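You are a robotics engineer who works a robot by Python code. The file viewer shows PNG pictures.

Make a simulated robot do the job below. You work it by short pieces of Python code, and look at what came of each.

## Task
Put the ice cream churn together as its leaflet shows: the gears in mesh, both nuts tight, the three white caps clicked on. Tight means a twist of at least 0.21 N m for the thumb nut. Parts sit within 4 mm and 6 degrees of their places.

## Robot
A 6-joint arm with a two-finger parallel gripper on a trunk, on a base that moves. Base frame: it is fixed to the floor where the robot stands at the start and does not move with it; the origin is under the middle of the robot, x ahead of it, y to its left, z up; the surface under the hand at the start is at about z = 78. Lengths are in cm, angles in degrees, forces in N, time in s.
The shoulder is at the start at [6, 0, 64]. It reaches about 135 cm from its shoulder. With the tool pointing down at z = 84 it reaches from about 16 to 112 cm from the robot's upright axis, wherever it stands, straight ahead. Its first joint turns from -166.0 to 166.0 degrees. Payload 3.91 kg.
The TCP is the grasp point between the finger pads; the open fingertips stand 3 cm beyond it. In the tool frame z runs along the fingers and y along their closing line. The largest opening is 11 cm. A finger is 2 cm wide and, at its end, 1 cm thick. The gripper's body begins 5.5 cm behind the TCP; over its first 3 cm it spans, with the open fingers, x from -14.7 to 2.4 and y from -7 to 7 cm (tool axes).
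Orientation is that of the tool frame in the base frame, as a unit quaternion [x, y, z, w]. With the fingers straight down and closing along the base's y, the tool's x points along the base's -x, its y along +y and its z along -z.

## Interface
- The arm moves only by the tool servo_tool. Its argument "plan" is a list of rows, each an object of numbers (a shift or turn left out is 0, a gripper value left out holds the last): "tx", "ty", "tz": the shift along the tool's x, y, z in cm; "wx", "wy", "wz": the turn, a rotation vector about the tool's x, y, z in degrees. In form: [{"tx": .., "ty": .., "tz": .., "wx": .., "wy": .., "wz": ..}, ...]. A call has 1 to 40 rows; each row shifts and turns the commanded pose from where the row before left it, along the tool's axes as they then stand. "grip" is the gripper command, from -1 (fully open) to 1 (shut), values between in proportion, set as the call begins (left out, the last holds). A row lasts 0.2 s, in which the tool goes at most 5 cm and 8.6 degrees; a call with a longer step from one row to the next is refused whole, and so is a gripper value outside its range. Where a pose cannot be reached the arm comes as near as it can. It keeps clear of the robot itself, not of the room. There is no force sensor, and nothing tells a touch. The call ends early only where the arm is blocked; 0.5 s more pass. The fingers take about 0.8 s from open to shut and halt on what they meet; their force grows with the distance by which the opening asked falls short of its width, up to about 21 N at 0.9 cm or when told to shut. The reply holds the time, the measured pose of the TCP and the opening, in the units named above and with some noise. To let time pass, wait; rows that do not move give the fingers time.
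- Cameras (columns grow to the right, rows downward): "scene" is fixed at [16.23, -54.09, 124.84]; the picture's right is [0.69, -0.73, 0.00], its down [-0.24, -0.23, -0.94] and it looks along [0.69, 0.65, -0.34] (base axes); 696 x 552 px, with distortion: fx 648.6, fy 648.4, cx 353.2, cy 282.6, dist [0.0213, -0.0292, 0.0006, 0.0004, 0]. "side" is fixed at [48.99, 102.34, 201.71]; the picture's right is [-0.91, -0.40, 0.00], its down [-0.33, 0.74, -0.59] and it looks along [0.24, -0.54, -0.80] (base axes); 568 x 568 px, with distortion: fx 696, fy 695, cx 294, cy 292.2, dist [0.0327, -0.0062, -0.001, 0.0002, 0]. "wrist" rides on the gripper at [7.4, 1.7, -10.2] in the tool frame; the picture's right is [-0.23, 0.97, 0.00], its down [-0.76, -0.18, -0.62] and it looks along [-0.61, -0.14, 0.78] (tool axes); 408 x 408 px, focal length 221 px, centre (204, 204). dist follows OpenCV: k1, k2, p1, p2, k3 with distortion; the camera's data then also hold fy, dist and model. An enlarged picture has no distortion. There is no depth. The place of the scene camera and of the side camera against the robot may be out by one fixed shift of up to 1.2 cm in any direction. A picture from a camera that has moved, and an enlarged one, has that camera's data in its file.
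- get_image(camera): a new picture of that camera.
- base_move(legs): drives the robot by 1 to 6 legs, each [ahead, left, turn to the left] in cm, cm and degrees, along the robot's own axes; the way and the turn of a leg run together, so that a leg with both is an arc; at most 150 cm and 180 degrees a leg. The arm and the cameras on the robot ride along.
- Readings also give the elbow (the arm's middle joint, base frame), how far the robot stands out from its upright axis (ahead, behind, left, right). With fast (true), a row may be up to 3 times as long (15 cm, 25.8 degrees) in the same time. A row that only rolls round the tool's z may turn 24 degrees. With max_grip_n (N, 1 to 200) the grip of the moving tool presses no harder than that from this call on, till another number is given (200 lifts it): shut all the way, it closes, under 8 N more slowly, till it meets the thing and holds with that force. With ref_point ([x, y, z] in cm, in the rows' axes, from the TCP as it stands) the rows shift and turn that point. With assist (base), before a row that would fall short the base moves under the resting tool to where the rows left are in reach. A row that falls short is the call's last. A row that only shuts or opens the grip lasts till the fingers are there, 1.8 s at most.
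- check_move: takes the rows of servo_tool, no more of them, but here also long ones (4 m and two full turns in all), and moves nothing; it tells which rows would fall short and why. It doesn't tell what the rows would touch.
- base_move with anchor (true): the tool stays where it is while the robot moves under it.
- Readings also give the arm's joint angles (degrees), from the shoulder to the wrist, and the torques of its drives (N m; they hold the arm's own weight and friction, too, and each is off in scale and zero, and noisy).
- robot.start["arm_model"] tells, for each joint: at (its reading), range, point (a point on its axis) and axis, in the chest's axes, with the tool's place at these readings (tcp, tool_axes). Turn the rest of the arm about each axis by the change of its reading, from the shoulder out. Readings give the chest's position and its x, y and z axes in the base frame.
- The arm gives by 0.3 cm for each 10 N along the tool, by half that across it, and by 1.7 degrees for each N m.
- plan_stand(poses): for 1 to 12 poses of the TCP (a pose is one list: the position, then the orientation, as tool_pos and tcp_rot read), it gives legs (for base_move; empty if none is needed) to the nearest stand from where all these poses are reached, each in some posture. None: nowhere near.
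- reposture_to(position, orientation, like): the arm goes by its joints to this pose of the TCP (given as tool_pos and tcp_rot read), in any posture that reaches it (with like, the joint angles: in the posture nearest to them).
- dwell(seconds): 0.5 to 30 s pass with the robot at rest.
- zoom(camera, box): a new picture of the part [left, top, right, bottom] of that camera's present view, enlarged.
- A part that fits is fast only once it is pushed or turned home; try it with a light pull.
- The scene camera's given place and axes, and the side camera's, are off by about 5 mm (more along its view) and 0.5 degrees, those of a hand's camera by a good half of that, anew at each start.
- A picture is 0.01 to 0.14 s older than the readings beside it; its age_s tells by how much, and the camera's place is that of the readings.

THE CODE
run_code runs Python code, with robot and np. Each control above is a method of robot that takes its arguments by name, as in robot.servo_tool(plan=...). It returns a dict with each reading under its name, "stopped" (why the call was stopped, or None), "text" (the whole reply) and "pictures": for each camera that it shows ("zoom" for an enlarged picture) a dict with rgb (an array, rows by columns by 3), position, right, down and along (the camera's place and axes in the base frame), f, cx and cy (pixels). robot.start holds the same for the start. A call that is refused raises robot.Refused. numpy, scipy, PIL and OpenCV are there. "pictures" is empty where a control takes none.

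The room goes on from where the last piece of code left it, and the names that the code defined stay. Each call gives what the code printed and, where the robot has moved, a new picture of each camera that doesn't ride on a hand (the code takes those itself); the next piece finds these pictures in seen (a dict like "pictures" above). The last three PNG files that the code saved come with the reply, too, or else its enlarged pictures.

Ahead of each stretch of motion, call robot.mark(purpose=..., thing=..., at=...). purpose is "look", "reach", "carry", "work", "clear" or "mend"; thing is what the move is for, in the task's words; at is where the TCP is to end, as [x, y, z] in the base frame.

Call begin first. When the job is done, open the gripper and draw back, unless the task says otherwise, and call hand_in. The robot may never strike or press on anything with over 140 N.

Request:
begin()

```text
The code runs in /workdir/runs/start0.
time: 0.0
tool_pos: [58.45, 10.54, 117.78]
tcp_rot: [0.0, 1.0, 0.0, 0.0]
width: 11.0
joint angles: [-11.3, -4.2, 0.0, 83.0, 0.0, 101.0, 11.3]
joint torques: [-0.04, -20.63, 0.72, -20.31, -0.07, 0.03, 0.04]
elbow: [6.5, 0.08, 123.73]
robot x, y, heading: [0.28, -0.15, -0.2]
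stands out: [73.3, 30.5, 30.5, 30.5]
chest position: [6.17, 0.07, 63.95]
chest axes: [[1.0, 0.0, -0.0026], [0.0, 1.0, -0.0003], [0.0026, 0.0003, 1.0]]
at 0 s; pictures: scene, side
```

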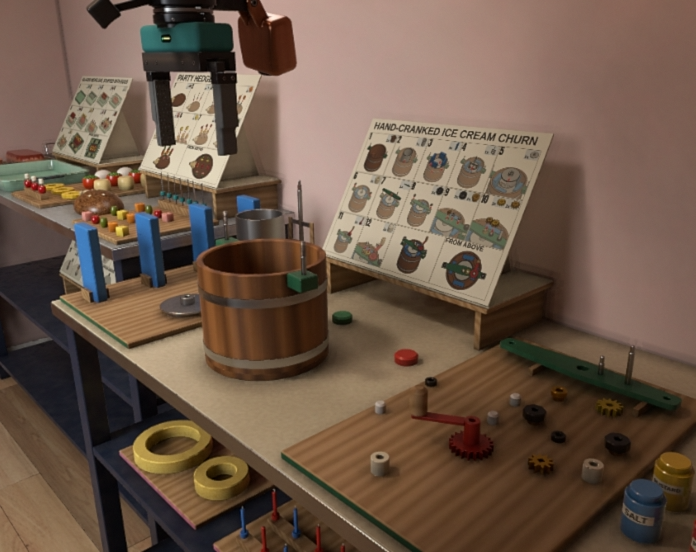

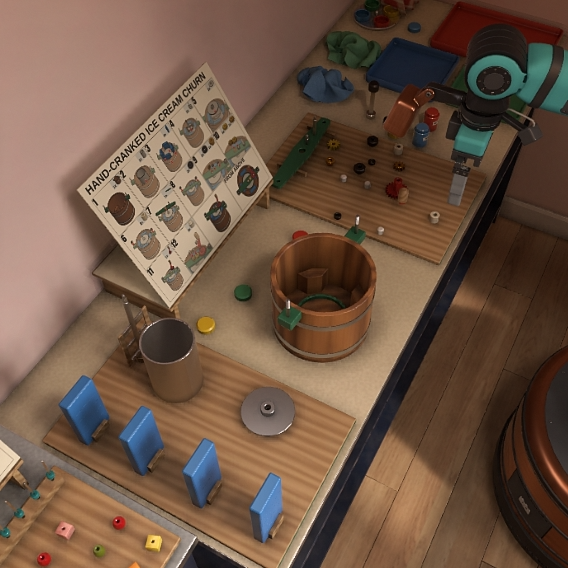

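```python
import numpy as np
from PIL import Image
print(robot.start.keys())
print(robot.start['arm_model'])
print(robot.start['text'])
r=robot.zoom(camera='scene',box=[320,105,560,320])
print(r['text'])
p=r['pictures']['zoom']
print({k:(v if k!='rgb' else v.shape) for k,v in p.items()})
Image.fromarray(p['rgb']).save('a.png')
```

```text
dict_keys(['stopped', 'text', 'time', 'tool_pos', 'tcp_rot', 'width', 'joint angles', 'joint torques', 'elbow', 'robot x, y, heading', 'stands out', 'chest position', 'chest axes', 'pictures', 'arm_model'])
{'at': [-11.29, -4.15, 0.0, 83.02, 0.04, 101.0, 11.32], 'range': [[-164.0, 164.0], [-84.0, 118.0], [0.0, 0.0], [2.0, 147.0], [-164.0, 164.0], [-115.0, 115.0], [-172.0, 172.0]], 'point': [[-0.13, -0.02, -14.93], [-0.16, -0.02, 0.07], [-1.47, -0.28, 17.8], [0.0, 0.02, 59.53], [15.95, 3.21, 67.49], [51.73, 10.36, 74.76], [51.77, 10.37, 67.76]], 'axis': [[0.0026, 0.0003, -1.0], [-0.1958, 0.9806, -0.0002], [0.0, 0.0, 0.0], [-0.1958, 0.9806, -0.0002], [0.9617, 0.1921, 0.1955], [-0.196, 0.9806, 0.0006], [0.0046, 0.0015, -1.0]], 'slides': [False, False, False, False, False, False, False], 'tcp': [51.83, 10.39, 54.26], 'tool_axes': [[-1.0, 0.0003, -0.0046], [0.0003, 1.0, 0.0015], [0.0046, 0.0015, -1.0]]}
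time: 0.0
tool_pos: [58.45, 10.54, 117.78]
tcp_rot: [0.0, 1.0, 0.0, 0.0]
width: 11.0
joint angles: [-11.3, -4.2, 0.0, 83.0, 0.0, 101.0, 11.3]
joint torques: [-0.04, -20.63, 0.72, -20.31, -0.07, 0.03, 0.04]
elbow: [6.5, 0.08, 123.73]
robot x, y, heading: [0.28, -0.15, -0.2]
stands out: [73.3, 30.5, 30.5, 30.5]
chest position: [6.17, 0.07, 63.95]
chest axes: [[1.0, 0.0, -0.0026], [0.0, 1.0, -0.0003], [0.0026, 0.0003, 1.0]]
2.56 times; it has an f, cx and cy of its own
{'position': array([ 16.23, -54.09, 124.84]), 'right': array([ 0.6865, -0.7272,  0.    ]), 'down': array([-0.2441, -0.2304, -0.942 ]), 'along': array([ 0.685 ,  0.6466, -0.3357]), 'f': 1657.5, 'cx': 126.6, 'cy': 453.5, 'age_s': 0.021, 'rgb': (549, 696, 3)}
at 0 s; pictures: a.png
```

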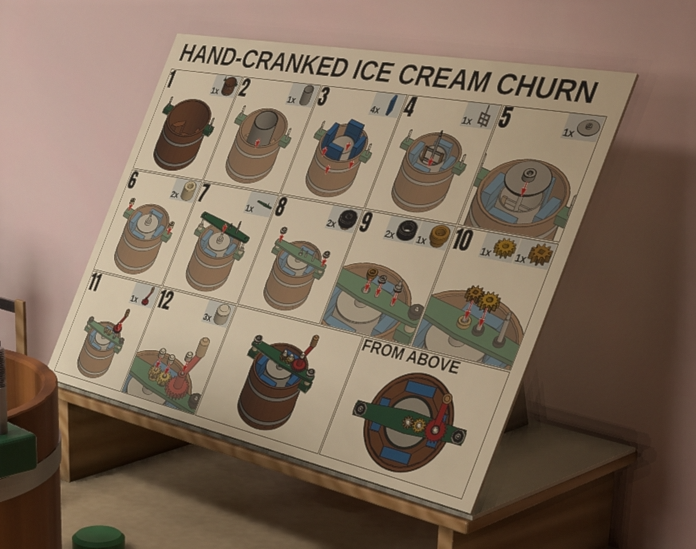

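```python
def Z(cam,box,name=None):
    r=robot.zoom(camera=cam,box=box)
    p=r['pictures']['zoom']
    if name: Image.fromarray(p['rgb']).save(name)
    return p
Z('scene',[352,125,452,210],'a.png')
Z('scene',[445,130,545,215],'b.png')
Z('scene',[335,180,435,265],'c.png');
```

```text
at 0 s; pictures: a.png, b.png, c.png
```

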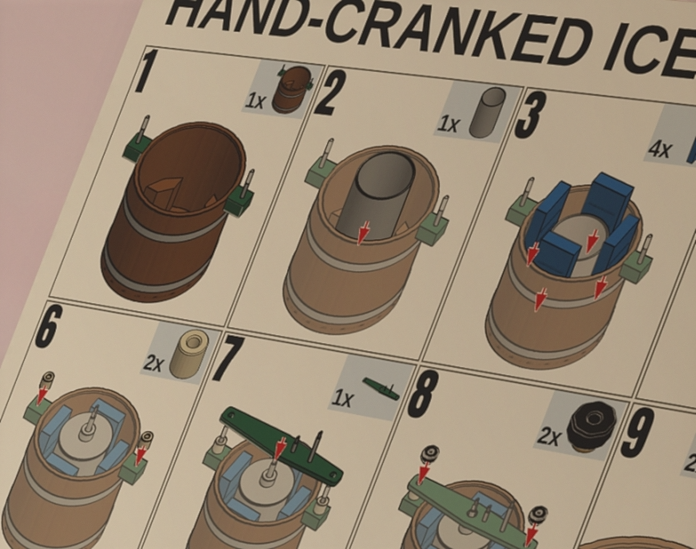

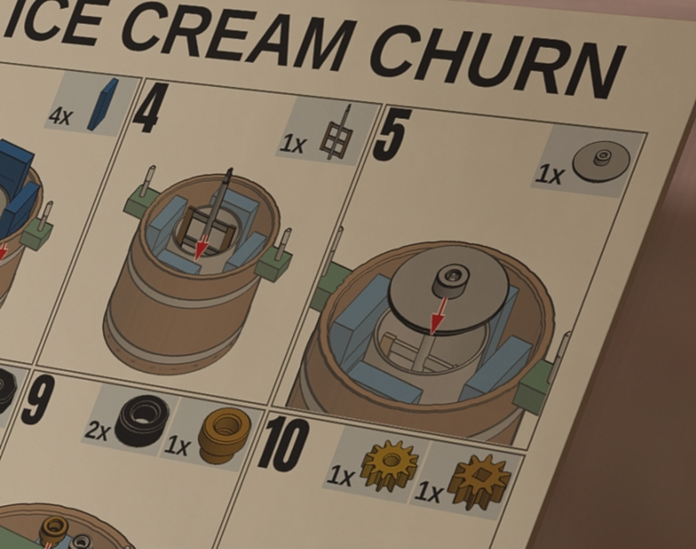

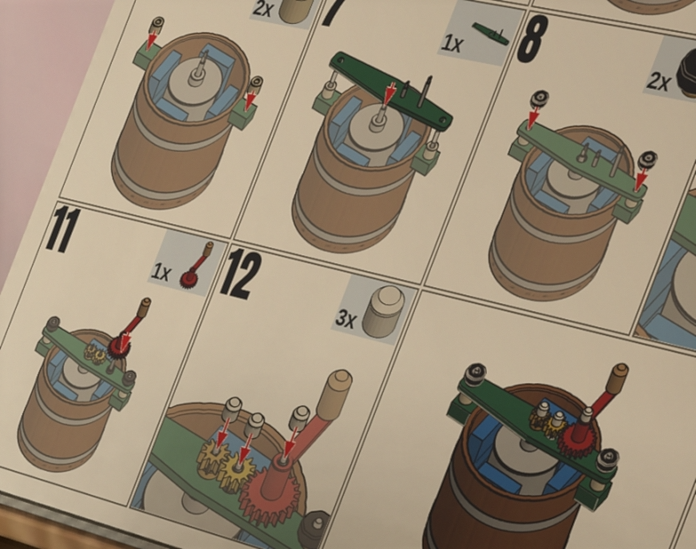

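```python
Z('scene',[425,180,525,260],'a.png')
Z('scene',[325,215,435,300],'b.png')
Z('scene',[410,225,520,310],'c.png');
```

```text
at 0 s; pictures: a.png, b.png, c.png
```

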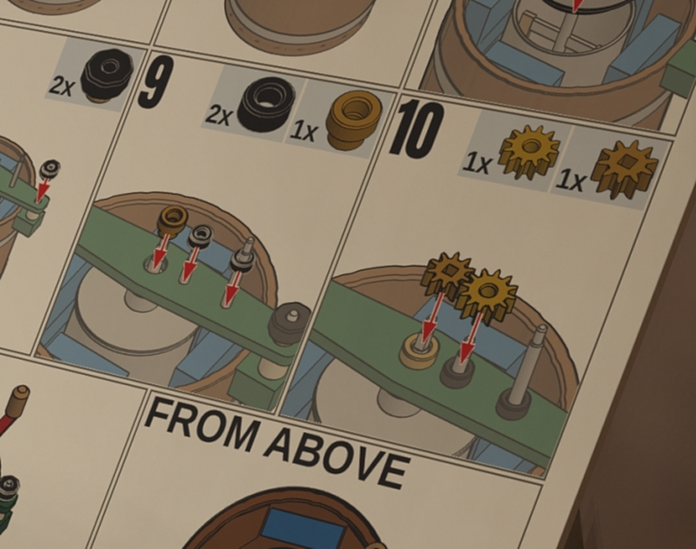

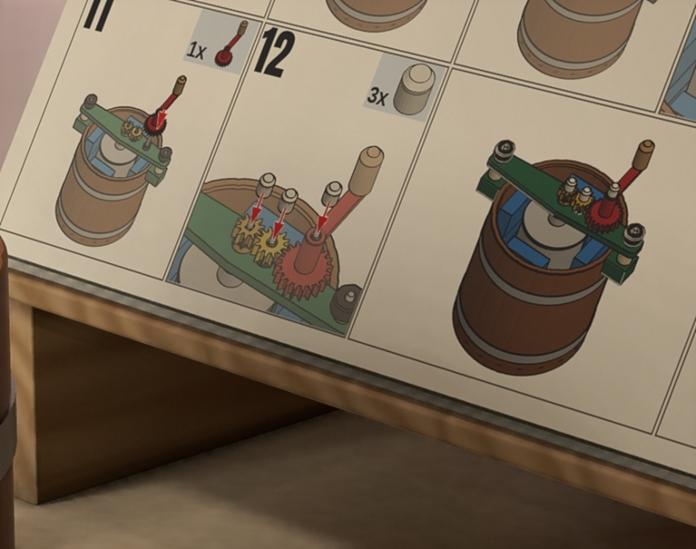

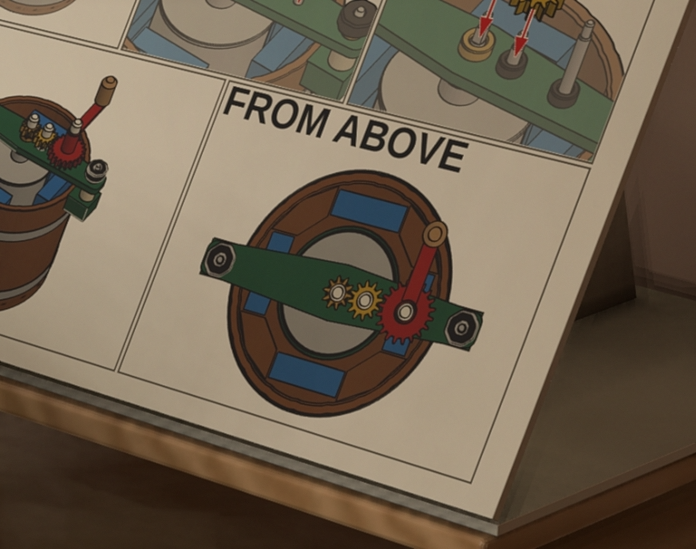

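```python
Z('scene',[350,360,530,500],'a.png')
Z('scene',[490,325,690,495],'b.png')
Z('side',[270,105,460,255],'c.png');
```

```text
at 0 s; pictures: a.png, b.png, c.png
```

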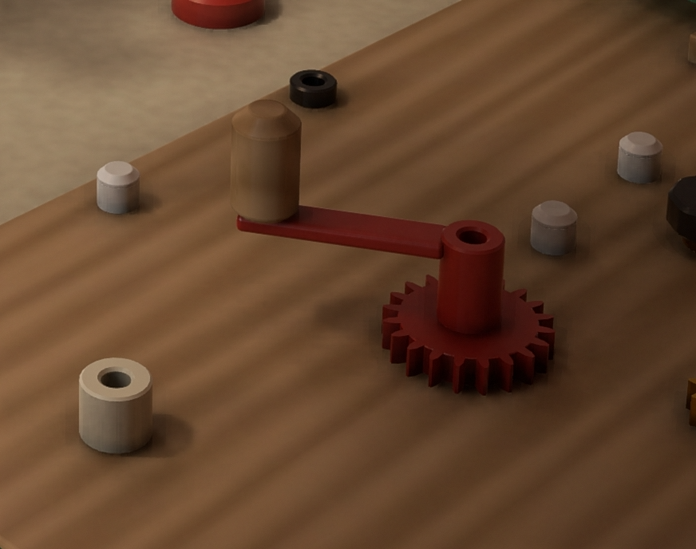

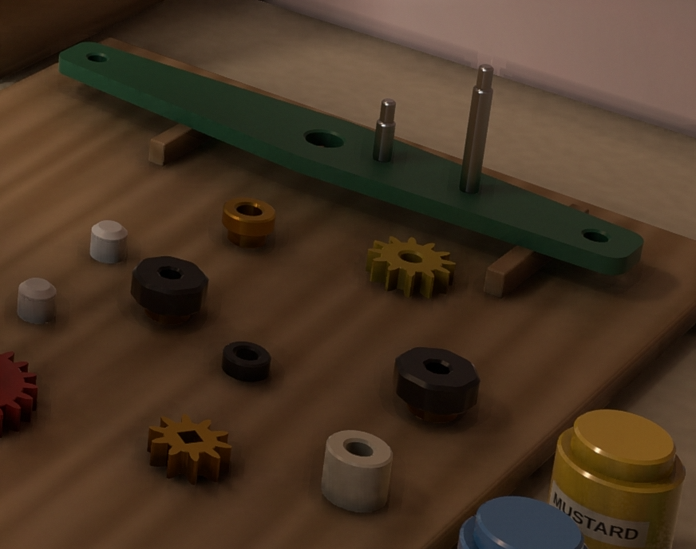

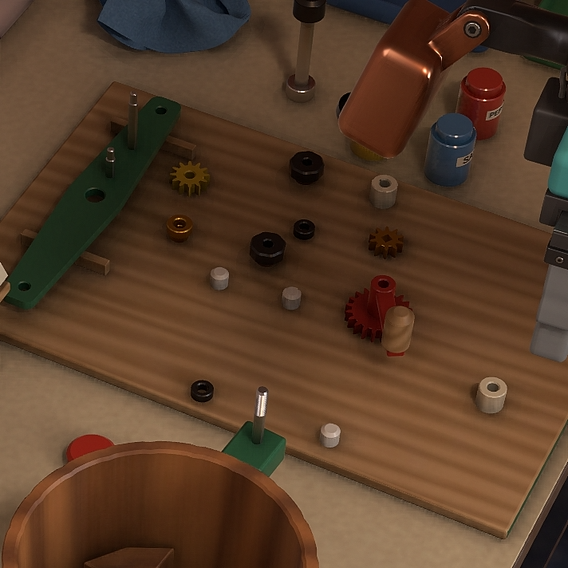

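```python
Z('side',[255,205,395,365],'a.png')
Z('side',[40,280,330,560],'b.png')
r=robot.get_image(camera='wrist'); p=r['pictures']['wrist']; Image.fromarray(p['rgb']).resize((816,816),Image.LANCZOS).save('c.png')
print({k:(v if k!='rgb' else v.shape) for k,v in p.items()})
print({k:(v if k!='rgb' else v.shape) for k,v in robot.start['pictures']['scene'].items()})
```

```text
{'position': array([ 51.04,  12.1 , 128.02]), 'right': array([2.279e-01, 9.737e-01, 8.000e-04]), 'down': array([ 0.7601, -0.1785,  0.6248]), 'along': array([ 0.6085, -0.1418, -0.7808]), 'f': 221.4, 'cx': 204.0, 'cy': 204.0, 'age_s': 0.03, 'rgb': (408, 408, 3)}
{'position': array([ 16.23, -54.09, 124.84]), 'right': array([ 0.6865, -0.7272,  0.    ]), 'down': array([-0.2441, -0.2304, -0.942 ]), 'along': array([ 0.685 ,  0.6466, -0.3357]), 'f': 648.6, 'cx': 353.2, 'cy': 282.6, 'fy': 648.4, 'dist': array([ 0.0213, -0.0292,  0.0006,  0.0004,  0.    ]), 'model': 'radial', 'age_s': 0.021, 'rgb': (552, 696, 3)}
at 0 s; pictures: a.png, b.png, c.png
```

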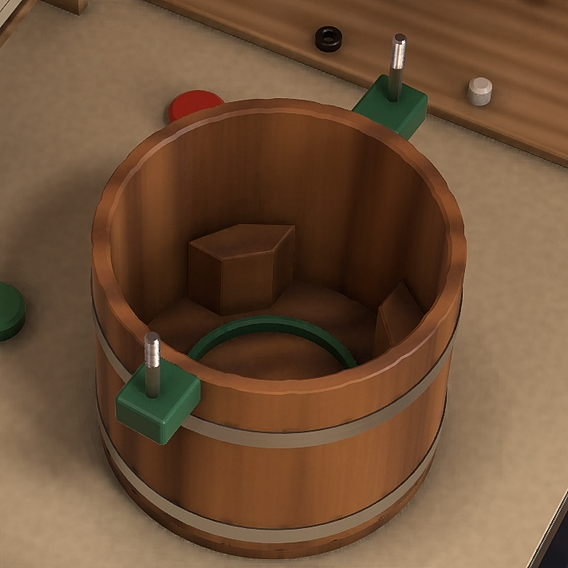

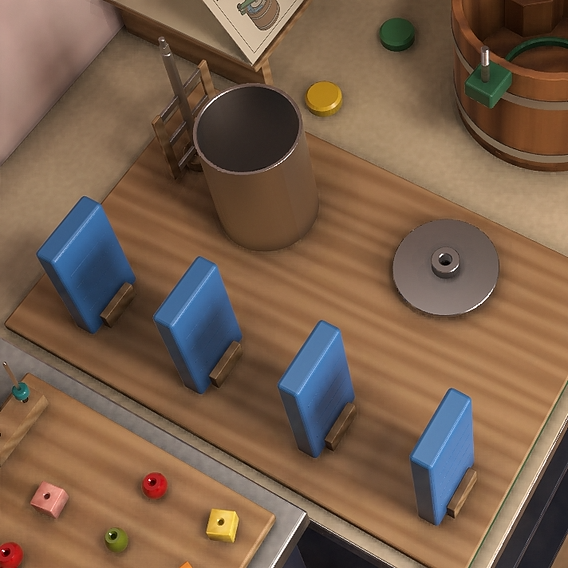

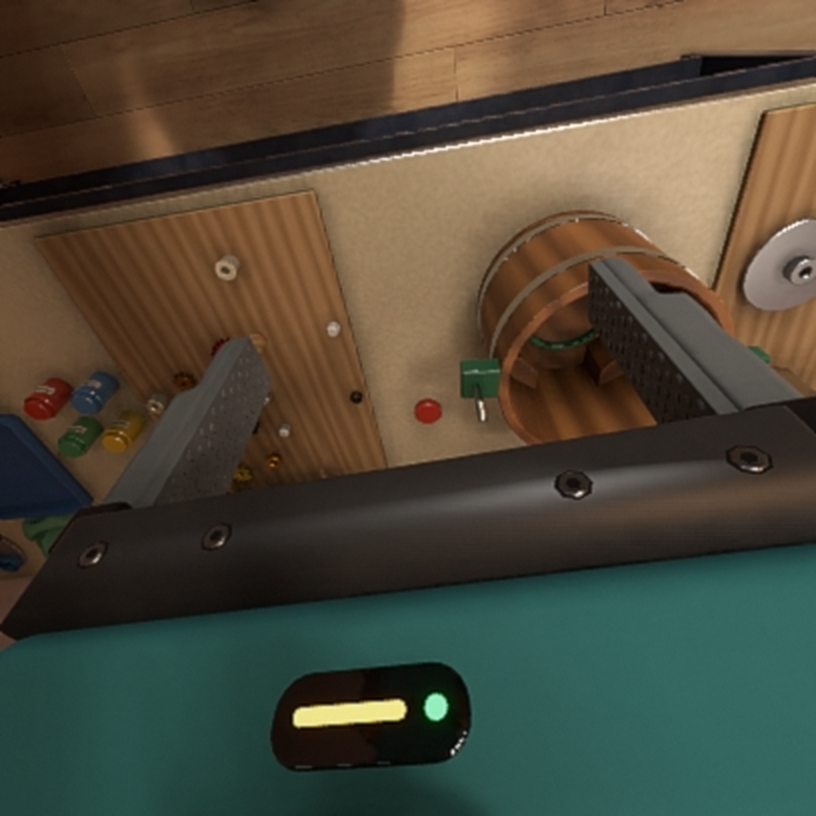

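```python
import time, pickle, cv2
from scipy.spatial.transform import Rotation as Rot
from scipy.optimize import least_squares
from PIL import ImageDraw
t=time.time()
p=Z('scene',[200,170,316,262]); print(p['f'],p['cx'],p['cy'],p['rgb'].shape,time.time()-t)
p=Z('scene',[300,170,416,262]); print(p['f'],p['cx'],p['cy'],p['rgb'].shape,time.time()-t)
p=Z('side',[300,170,394,264]); print(p['f'],p['cx'],p['cy'],p['rgb'].shape,time.time()-t)
p=Z('wrist',[200,170,268,238]); print(p['f'],p['cx'],p['cy'],p['rgb'].shape,time.time()-t)
p=Z('wrist',[100,100,236,236]); print(p['f'],p['cx'],p['cy'],p['rgb'].shape,time.time()-t)
r=robot.zoom(camera='wrist',box=[100,100,236,236]); print(r.keys()); print(r['text'])
r=robot.get_image(camera='wrist'); print(r.keys()); print(r['text'])
print([m for m in dir(robot) if not m.startswith('_')])
Z('side',[100,285,194,379],'a.png');Z('scene',[200,170,316,262],'b.png');Z('scene',[60,190,240,350],'c.png');
```

```text
3871.7 916.0 672.0 (549, 696, 3) 1.2401378154754639
3871.7 319.4 672.0 (549, 696, 3) 2.093691349029541
4208.9 -36.5 738.6 (568, 568, 3) 2.868440866470337
1328.5 24.0 204.0 (408, 408, 3) 3.217033624649048
664.2 312.0 312.0 (408, 408, 3) 3.6297123432159424
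dict_keys(['stopped', 'text', '3.00 times; it has an f, cx and cy of its own', 'pictures'])
3.00 times; it has an f, cx and cy of its own
dict_keys(['stopped', 'text', 'taken', 'pictures'])
taken
['Refused', 'start']
at 0 s; pictures: a.png, b.png, c.png
```

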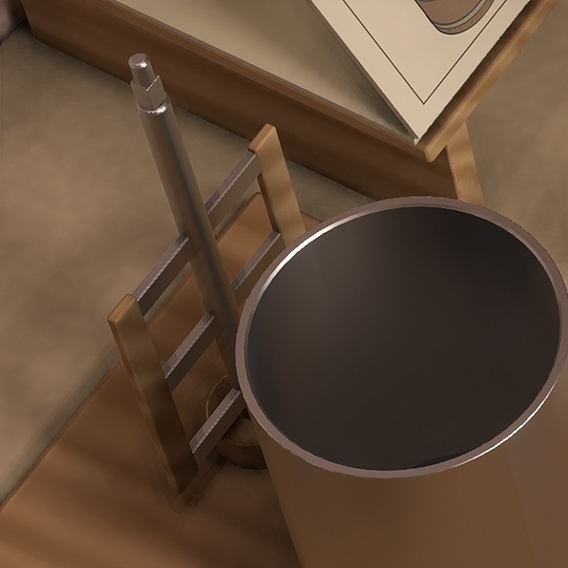

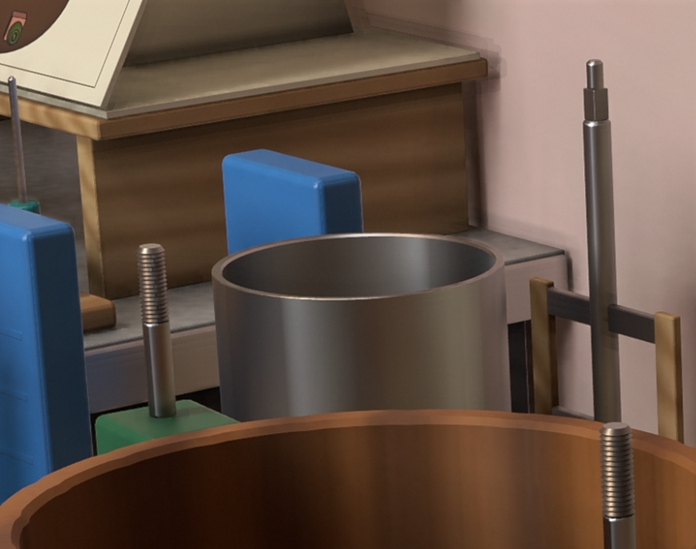

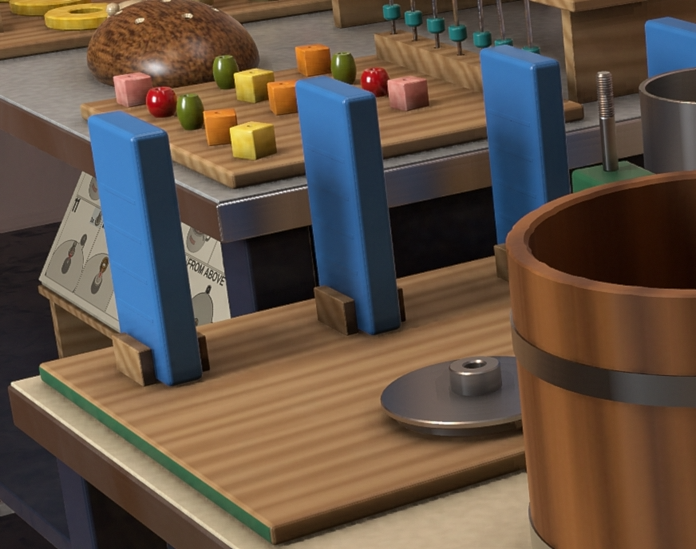

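```python
lib = r'''
import numpy as np, cv2, pickle, time
from PIL import Image, ImageDraw
from scipy.spatial.transform import Rotation as Rot
from scipy.optimize import least_squares
CAM={'scene':dict(F=648.6*6,CX=353.2*6,CY=282.6*6,W=696,H=552),
     'side':dict(F=696*6,CX=294*6,CY=292.2*6,W=568,H=568),
     'wrist':dict(F=221.42*6,CX=204*6,CY=204*6,W=408,H=408)}
def mosaic(cam,box=None,z=6):
    """canvas in 6x undistorted coords; box in native px"""
    c=CAM[cam]; W,H=c['W'],c['H']
    if box is None: box=[0,0,W,H]
    tw,th=W/z,H/z
    canvas=np.zeros((H*6,W*6,3),np.uint8)
    nx=max(1,int(np.ceil((box[2]-box[0]-4)/(tw-4)))); ny=max(1,int(np.ceil((box[3]-box[1]-4)/(th-4))))
    xs=np.linspace(box[0],box[2]-tw,nx) if nx>1 else [(box[0]+box[2]-tw)/2]
    ys=np.linspace(box[1],box[3]-th,ny) if ny>1 else [(box[1]+box[3]-th)/2]
    for y in ys:
        for x in xs:
            x=float(np.clip(x,0,W-tw)); y=float(np.clip(y,0,H-th))
            p=robot.zoom(camera=cam,box=[x,y,x+tw,y+th])['pictures']['zoom']
            s=c['F']/p['f']
            M=np.array([[s,0,c['CX']-s*p['cx']+0.5*s-0.5],[0,s,c['CY']-s*p['cy']+0.5*s-0.5]])
            h,w=p['rgb'].shape[:2]
            x0=max(0,int(np.ceil(M[0,2]+s*1)));y0=max(0,int(np.ceil(M[1,2]+s*1)))
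            x1=min(W*6,int(M[0,2]+s*(w-2)));y1=min(H*6,int(M[1,2]+s*(h-2)))
            M2=M.copy();M2[0,2]-=x0;M2[1,2]-=y0
            canvas[y0:y1,x0:x1]=cv2.warpAffine(p['rgb'],M2,(x1-x0,y1-y0),flags=cv2.INTER_CUBIC)
    R=np.stack([p['right'],p['down'],p['along']],1)
    U,_,Vt=np.linalg.svd(R); R=U@Vt
    return dict(cam=cam,rgb=canvas,pos=np.array(p['position'],float),R=R,F=c['F'],CX=c['CX'],CY=c['CY'])
def view(m,box,name='a.png',size=900,gamma=1.0,pts=None,lines=None,ticks=True,ret=False,gain=1.0):
    x0,y0,x1,y1=[int(round(v)) for v in box]
    s=size/max(x1-x0,y1-y0)
    M=np.array([[s,0,-x0*s+0.5*s-0.5],[0,s,-y0*s+0.5*s-0.5]])
    src=m['rgb']
    if s<0.7: src=cv2.GaussianBlur(src,(0,0),0.4/s)
    im=cv2.warpAffine(src,M,(int((x1-x0)*s),int((y1-y0)*s)),flags=cv2.INTER_CUBIC)
    if gamma!=1 or gain!=1: im=(255*np.clip(gain*im/255.,0,1)**gamma).astype(np.uint8)
    im=Image.fromarray(im); d=ImageDraw.Draw(im)
    if ticks:
        span=max(x1-x0,y1-y0)
        st=[v for v in (5,10,20,50,100,200,500) if span/v<=14][0]
        for x in range((x0//st+1)*st,x1,st):
            d.line([((x-x0)*s,0),((x-x0)*s,8)],fill=(255,255,0)); d.text(((x-x0)*s-10,9),str(x),fill=(255,255,0))
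        for y in range((y0//st+1)*st,y1,st):
            d.line([(0,(y-y0)*s),(8,(y-y0)*s)],fill=(255,255,0)); d.text((10,(y-y0)*s-5),str(y),fill=(255,255,0))
        if ticks==2:
            for x in range((x0//st+1)*st,x1,st):
                for y in range((y0//st+1)*st,y1,st):
                    d.ellipse([(x-x0)*s-1,(y-y0)*s-1,(x-x0)*s+1,(y-y0)*s+1],fill=(0,255,255))
    if pts is not None:
        for q in np.atleast_2d(pts):
            u,v=(q[0]-x0)*s,(q[1]-y0)*s
            d.line([(u-5,v),(u+5,v)],fill=(0,255,0)); d.line([(u,v-5),(u,v+5)],fill=(0,255,0))
    if lines is not None:
        cols=[(0,255,0),(0,255,255),(255,0,255),(255,255,0),(255,128,0)]
        for i,L in enumerate(lines):
            d.line([((q[0]-x0)*s,(q[1]-y0)*s) for q in L],fill=cols[i%5],width=1)
    if ret: return im
    im.save(name); print(name,'origin',x0,y0,'scale %.4f'%s)
def proj(m,P):
    q=(np.asarray(P,float)-m['pos'])@m['R']
    return np.stack([m['CX']+m['F']*q[...,0]/q[...,2],m['CY']+m['F']*q[...,1]/q[...,2]],-1)
def ray(m,uv):
    d=m['R']@np.array([(uv[0]-m['CX'])/m['F'],(uv[1]-m['CY'])/m['F'],1.]); return d/np.linalg.norm(d)
def onz(m,uv,z):
    d=ray(m,uv); return m['pos']+d*(z-m['pos'][2])/d[2]
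def tri(obs):
    A=np.zeros((3,3));b=np.zeros(3)
    for m,uv in obs:
        d=ray(m,uv); Pm=np.eye(3)-np.outer(d,d); A+=Pm; b+=Pm@m['pos']
    X=np.linalg.solve(A,b)
    return X,[round(float(np.linalg.norm(np.cross(X-m['pos'],ray(m,uv)))),3) for m,uv in obs]
def circ(c,r,n=72,nrm=None):
    a=np.linspace(0,2*np.pi,n+1); P=np.stack([r*np.cos(a),r*np.sin(a),0*a],1)
    if nrm is not None:
        P=P@Rot.align_vectors([nrm],[[0,0,1]])[0].as_matrix().T
    return np.asarray(c,float)+P
def sheet(ims,name,cols=3):
    w=max(i.size[0] for i in ims);h=max(i.size[1] for i in ims)
    rows=(len(ims)+cols-1)//cols
    S=Image.new('RGB',(w*min(cols,len(ims)),h*rows))
    for k,i in enumerate(ims): S.paste(i,((k%cols)*w,(k//cols)*h))
    S.save(name)
'''
open('lib.py','w').write(lib); exec(lib)
np.set_printoptions(precision=3,suppress=True,linewidth=160)
t=time.time()
S0=mosaic('scene'); D0=mosaic('side'); W0=mosaic('wrist',[0,0,408,272])
print(time.time()-t)
pickle.dump((S0,D0,W0),open('m0.pkl','wb'))
view(S0,[300,0,2100,1500],'a.png',size=1100,gamma=0.8)
view(D0,[2100,100,3408,1400],'b.png',size=1000,gamma=0.8)
view(W0,[0,0,2448,1632],'c.png',size=1200,gamma=0.8)
```

```text
91.60343551635742
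a.png origin 300 0 scale 0.6111
b.png origin 2100 100 scale 0.7645
c.png origin 0 0 scale 0.4902
at 0 s; pictures: a.png, b.png, c.png
```

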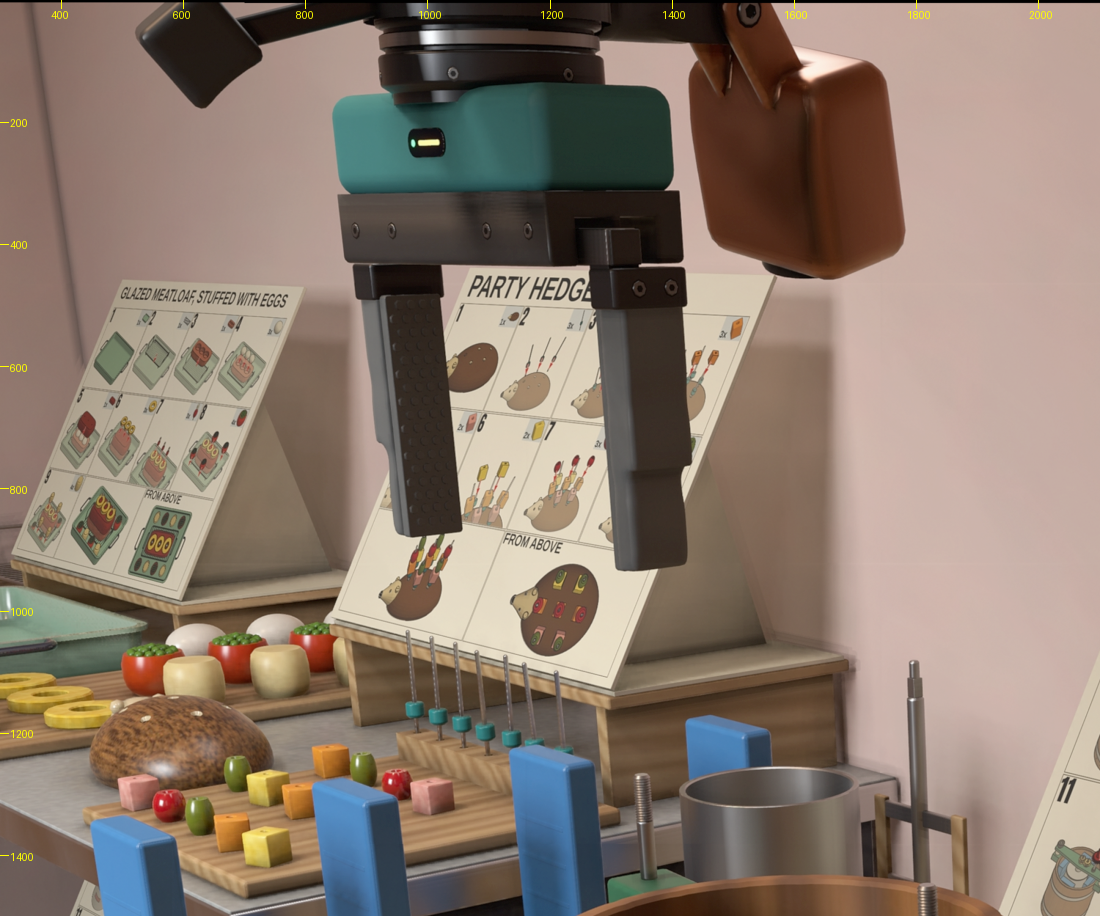

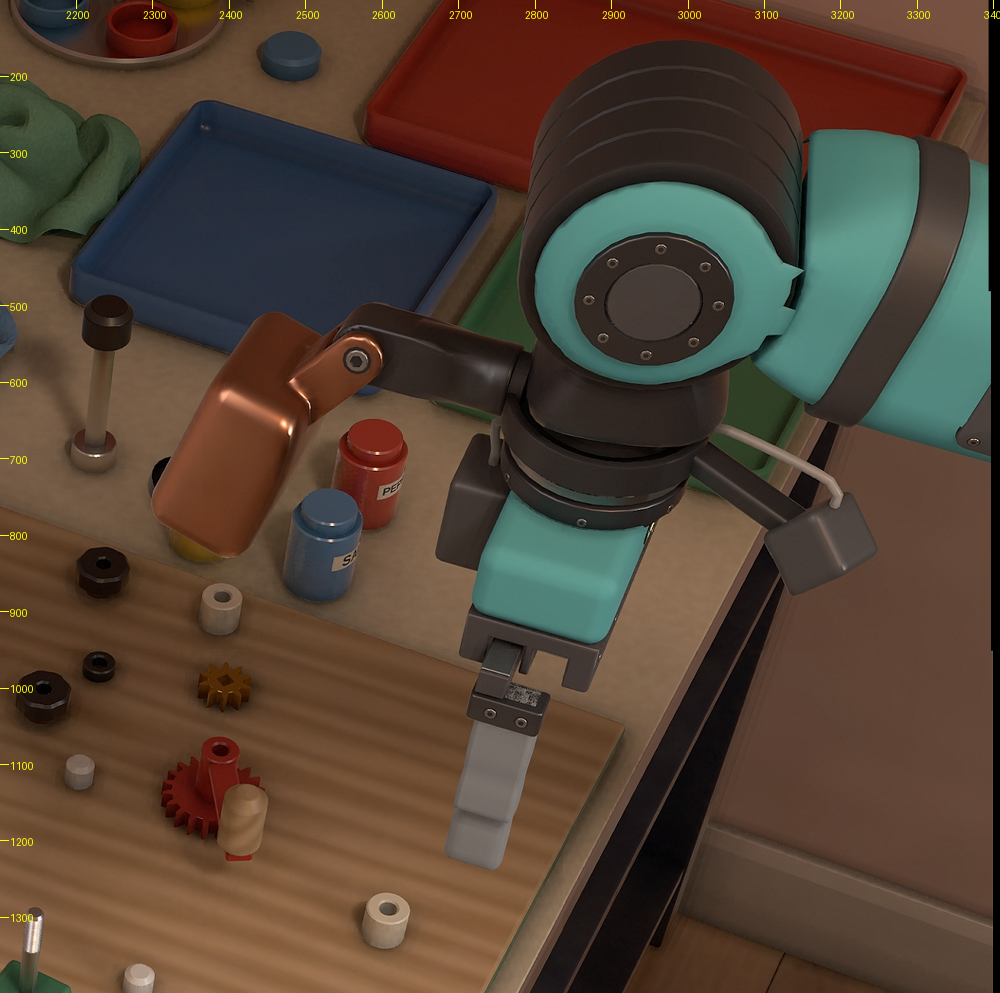

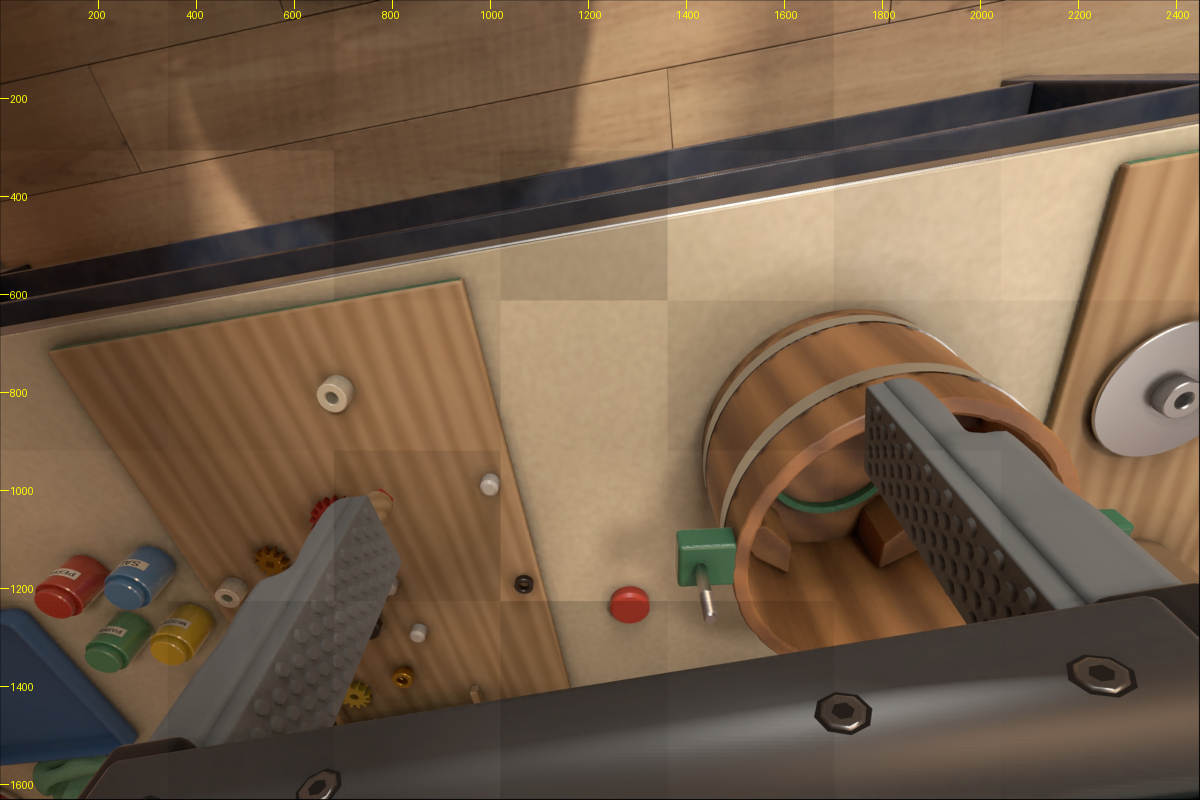

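```python
view(S0,[1600,1950,4176,3312],'a.png',size=1288,gamma=0.7,ticks=2)
view(D0,[1500,600,3000,1650],'b.png',size=1200,gamma=0.7,ticks=2)
view(D0,[200,1650,2300,3408],'c.png',size=1050,gamma=0.8,ticks=2)
for i in range(4):
    p=robot.get_image(camera='wrist')['pictures']['wrist']; print(p['position'],p['right'],p['down'],p['along'])
```

```text
a.png origin 1600 1950 scale 0.5000
b.png origin 1500 600 scale 0.8000
c.png origin 200 1650 scale 0.5000
[ 51.04  12.1  128.02] [0.228 0.974 0.001] [ 0.76  -0.178  0.625] [ 0.609 -0.142 -0.781]
[ 51.04  12.1  128.02] [0.228 0.974 0.001] [ 0.76  -0.178  0.625] [ 0.609 -0.142 -0.781]
[ 51.04  12.1  128.02] [0.228 0.974 0.001] [ 0.76  -0.178  0.625] [ 0.609 -0.142 -0.781]
[ 51.04  12.1  128.02] [0.228 0.974 0.001] [ 0.76  -0.178  0.625] [ 0.609 -0.142 -0.781]
at 0 s; pictures: a.png, b.png, c.png
```

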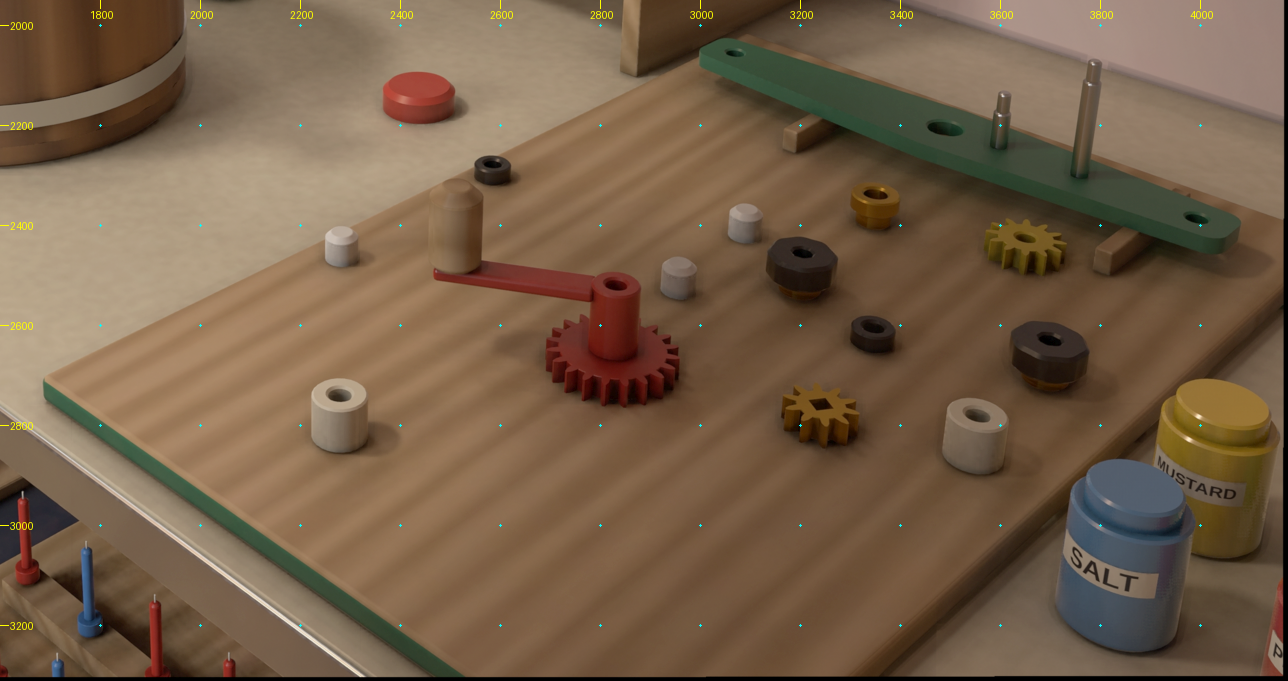

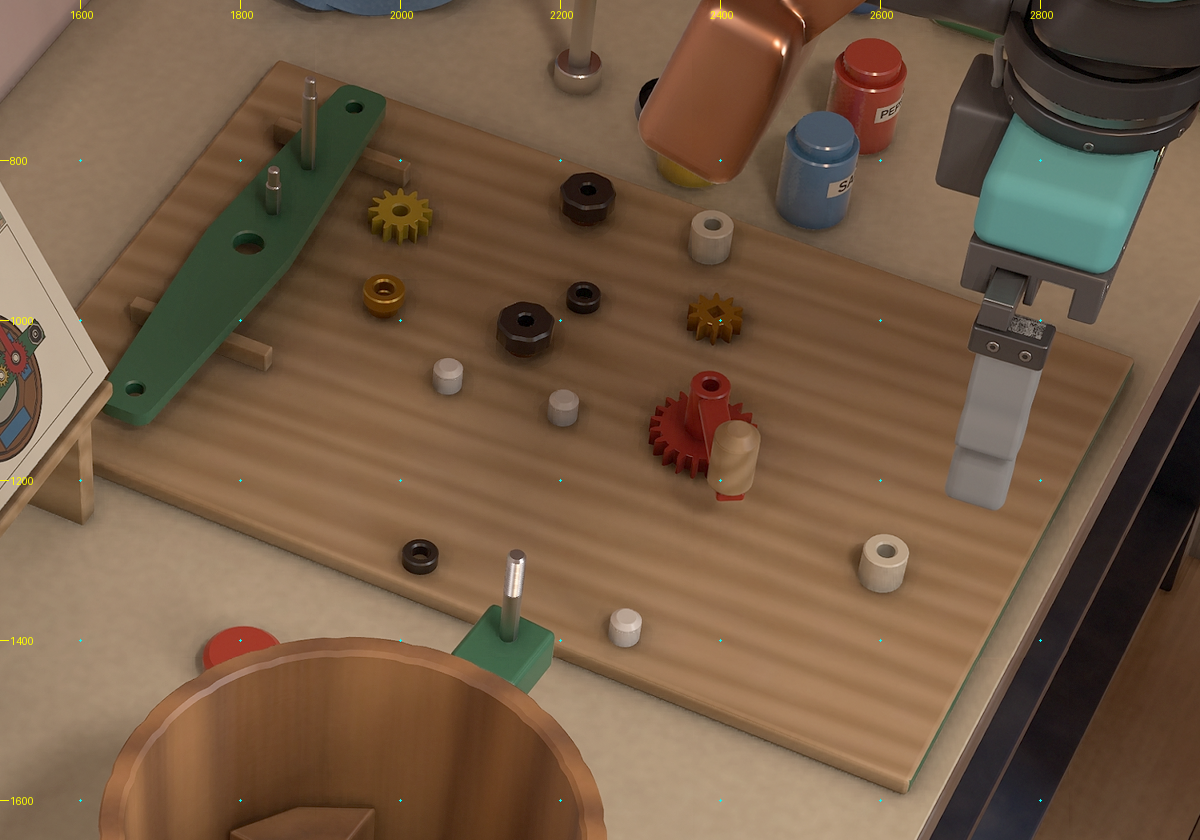

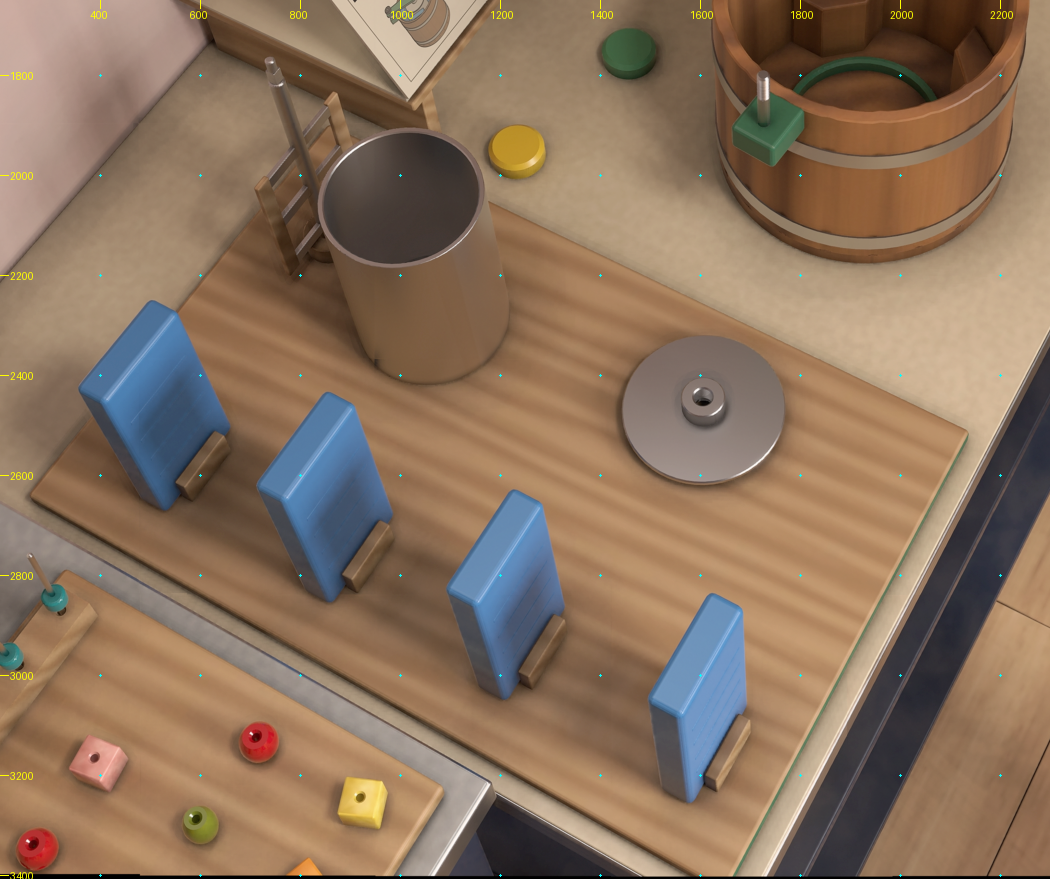

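```python
V={'S0':S0,'D0':D0,'W0':W0}
OBS={}
def add(vk,**kw):
    for k,v in kw.items(): OBS.setdefault(k,{})[vk]=np.array(v,float)
add('S0',spA=(2278,2740),spB=(3554,2780),cap1=(2282,2414),cap2=(2956,2476),cap3=(3090,2370),wa1=(2584,2276),wa2=(3346,2602),nut1=(3204,2456),nut2=(3698,2628),bush=(3350,2336),gY=(3650,2424),gS=(3242,2758),crank=(2832,2518),knob=(2514,2318),brL=(3068,2054),brC=(3488,2206),brR=(3992,2386),pin1=(3608,2138),pin2=(3788,2072),studR=(1818,1448),studL=(1350,1268),dash=(1795,1082),lid=(1120,1772),bc1=(1688,2708))
add('D0',spA=(2607,1287),spB=(2390,880),cap1=(2281,1374),cap2=(2204,1100),cap3=(2059,1060),wa1=(2025,1290),wa2=(2229,966),nut1=(2156,1001),nut2=(2235,837),bush=(1980,960),gY=(2000,862),gS=(2394,989),crank=(2387,1080),knob=(2422,1137),brL=(1669,1085),brC=(1810,902),brR=(1942,732),pin1=(1842,812),pin2=(1887,701),studR=(2145,1294),studL=(1726,1804),lid=(1606,2444),dash=(738,1772),bc1=(2636,1580))
def picksheet(vk,name='a.png',names=None,half=40,size=240,cols=6,gamma=0.65):
    ims=[]
    for k,o in OBS.items():
        if vk in o and (names is None or k in names):
            u,v=o[vk]; u0,v0=int(round(u)),int(round(v))
            im=view(V[vk],[u0-half,v0-half,u0+half,v0+half],size=size,gamma=gamma,pts=[o[vk]],ticks=False,ret=True)
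            ImageDraw.Draw(im).text((3,3),'%s %d,%d'%(k,u0,v0),fill=(255,255,0)); ims.append(im)
    sheet(ims,name,cols)
picksheet('S0','a.png'); picksheet('D0','b.png')
for k,o in OBS.items(): print(k,*tri([(V[v],uv) for v,uv in o.items()]))
```

```text
spA [ 64.03  -13.123  81.411] [0.013, 0.013]
spB [ 79.165 -31.447  81.72 ] [0.138, 0.138]
cap1 [74.281 -4.334 80.65 ] [0.046, 0.046]
cap2 [ 82.074 -16.86   80.868] [0.1, 0.1]
cap3 [ 88.272 -16.573  80.847] [0.163, 0.163]
wa1 [85.021 -4.756 80.158] [0.149, 0.149]
wa2 [ 83.932 -25.035  80.493] [0.143, 0.143]
nut1 [ 85.665 -20.793  81.466] [0.171, 0.171]
nut2 [ 86.07  -31.325  81.694] [0.169, 0.169]
bush [ 93.313 -20.372  81.172] [0.213, 0.213]
gY [ 94.963 -26.753  80.741] [0.23, 0.23]
gS [ 77.119 -26.285  80.746] [0.111, 0.111]
crank [ 75.022 -18.201  83.556] [0.121, 0.121]
knob [ 72.066 -12.349  86.982] [0.085, 0.085]
brL [101.904  -8.047  81.506] [0.285, 0.285]
brC [100.931 -20.146  81.653] [0.307, 0.307]
brR [ 99.939 -32.236  81.832] [0.294, 0.294]
pin1 [100.69  -22.862  84.476] [0.299, 0.299]
pin2 [100.38  -26.744  87.523] [0.271, 0.271]
studR [75.411 11.232 99.829] [0.227, 0.227]
studL [79.696 35.461 99.427] [0.203, 0.203]
dash [107.191  46.858  99.672] [0.478, 0.478]
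lid [78.447 48.026 81.229] [0.118, 0.118]
bc1 [59.05  -1.503 79.063] [0.144, 0.144]
at 0 s; pictures: a.png, b.png
```

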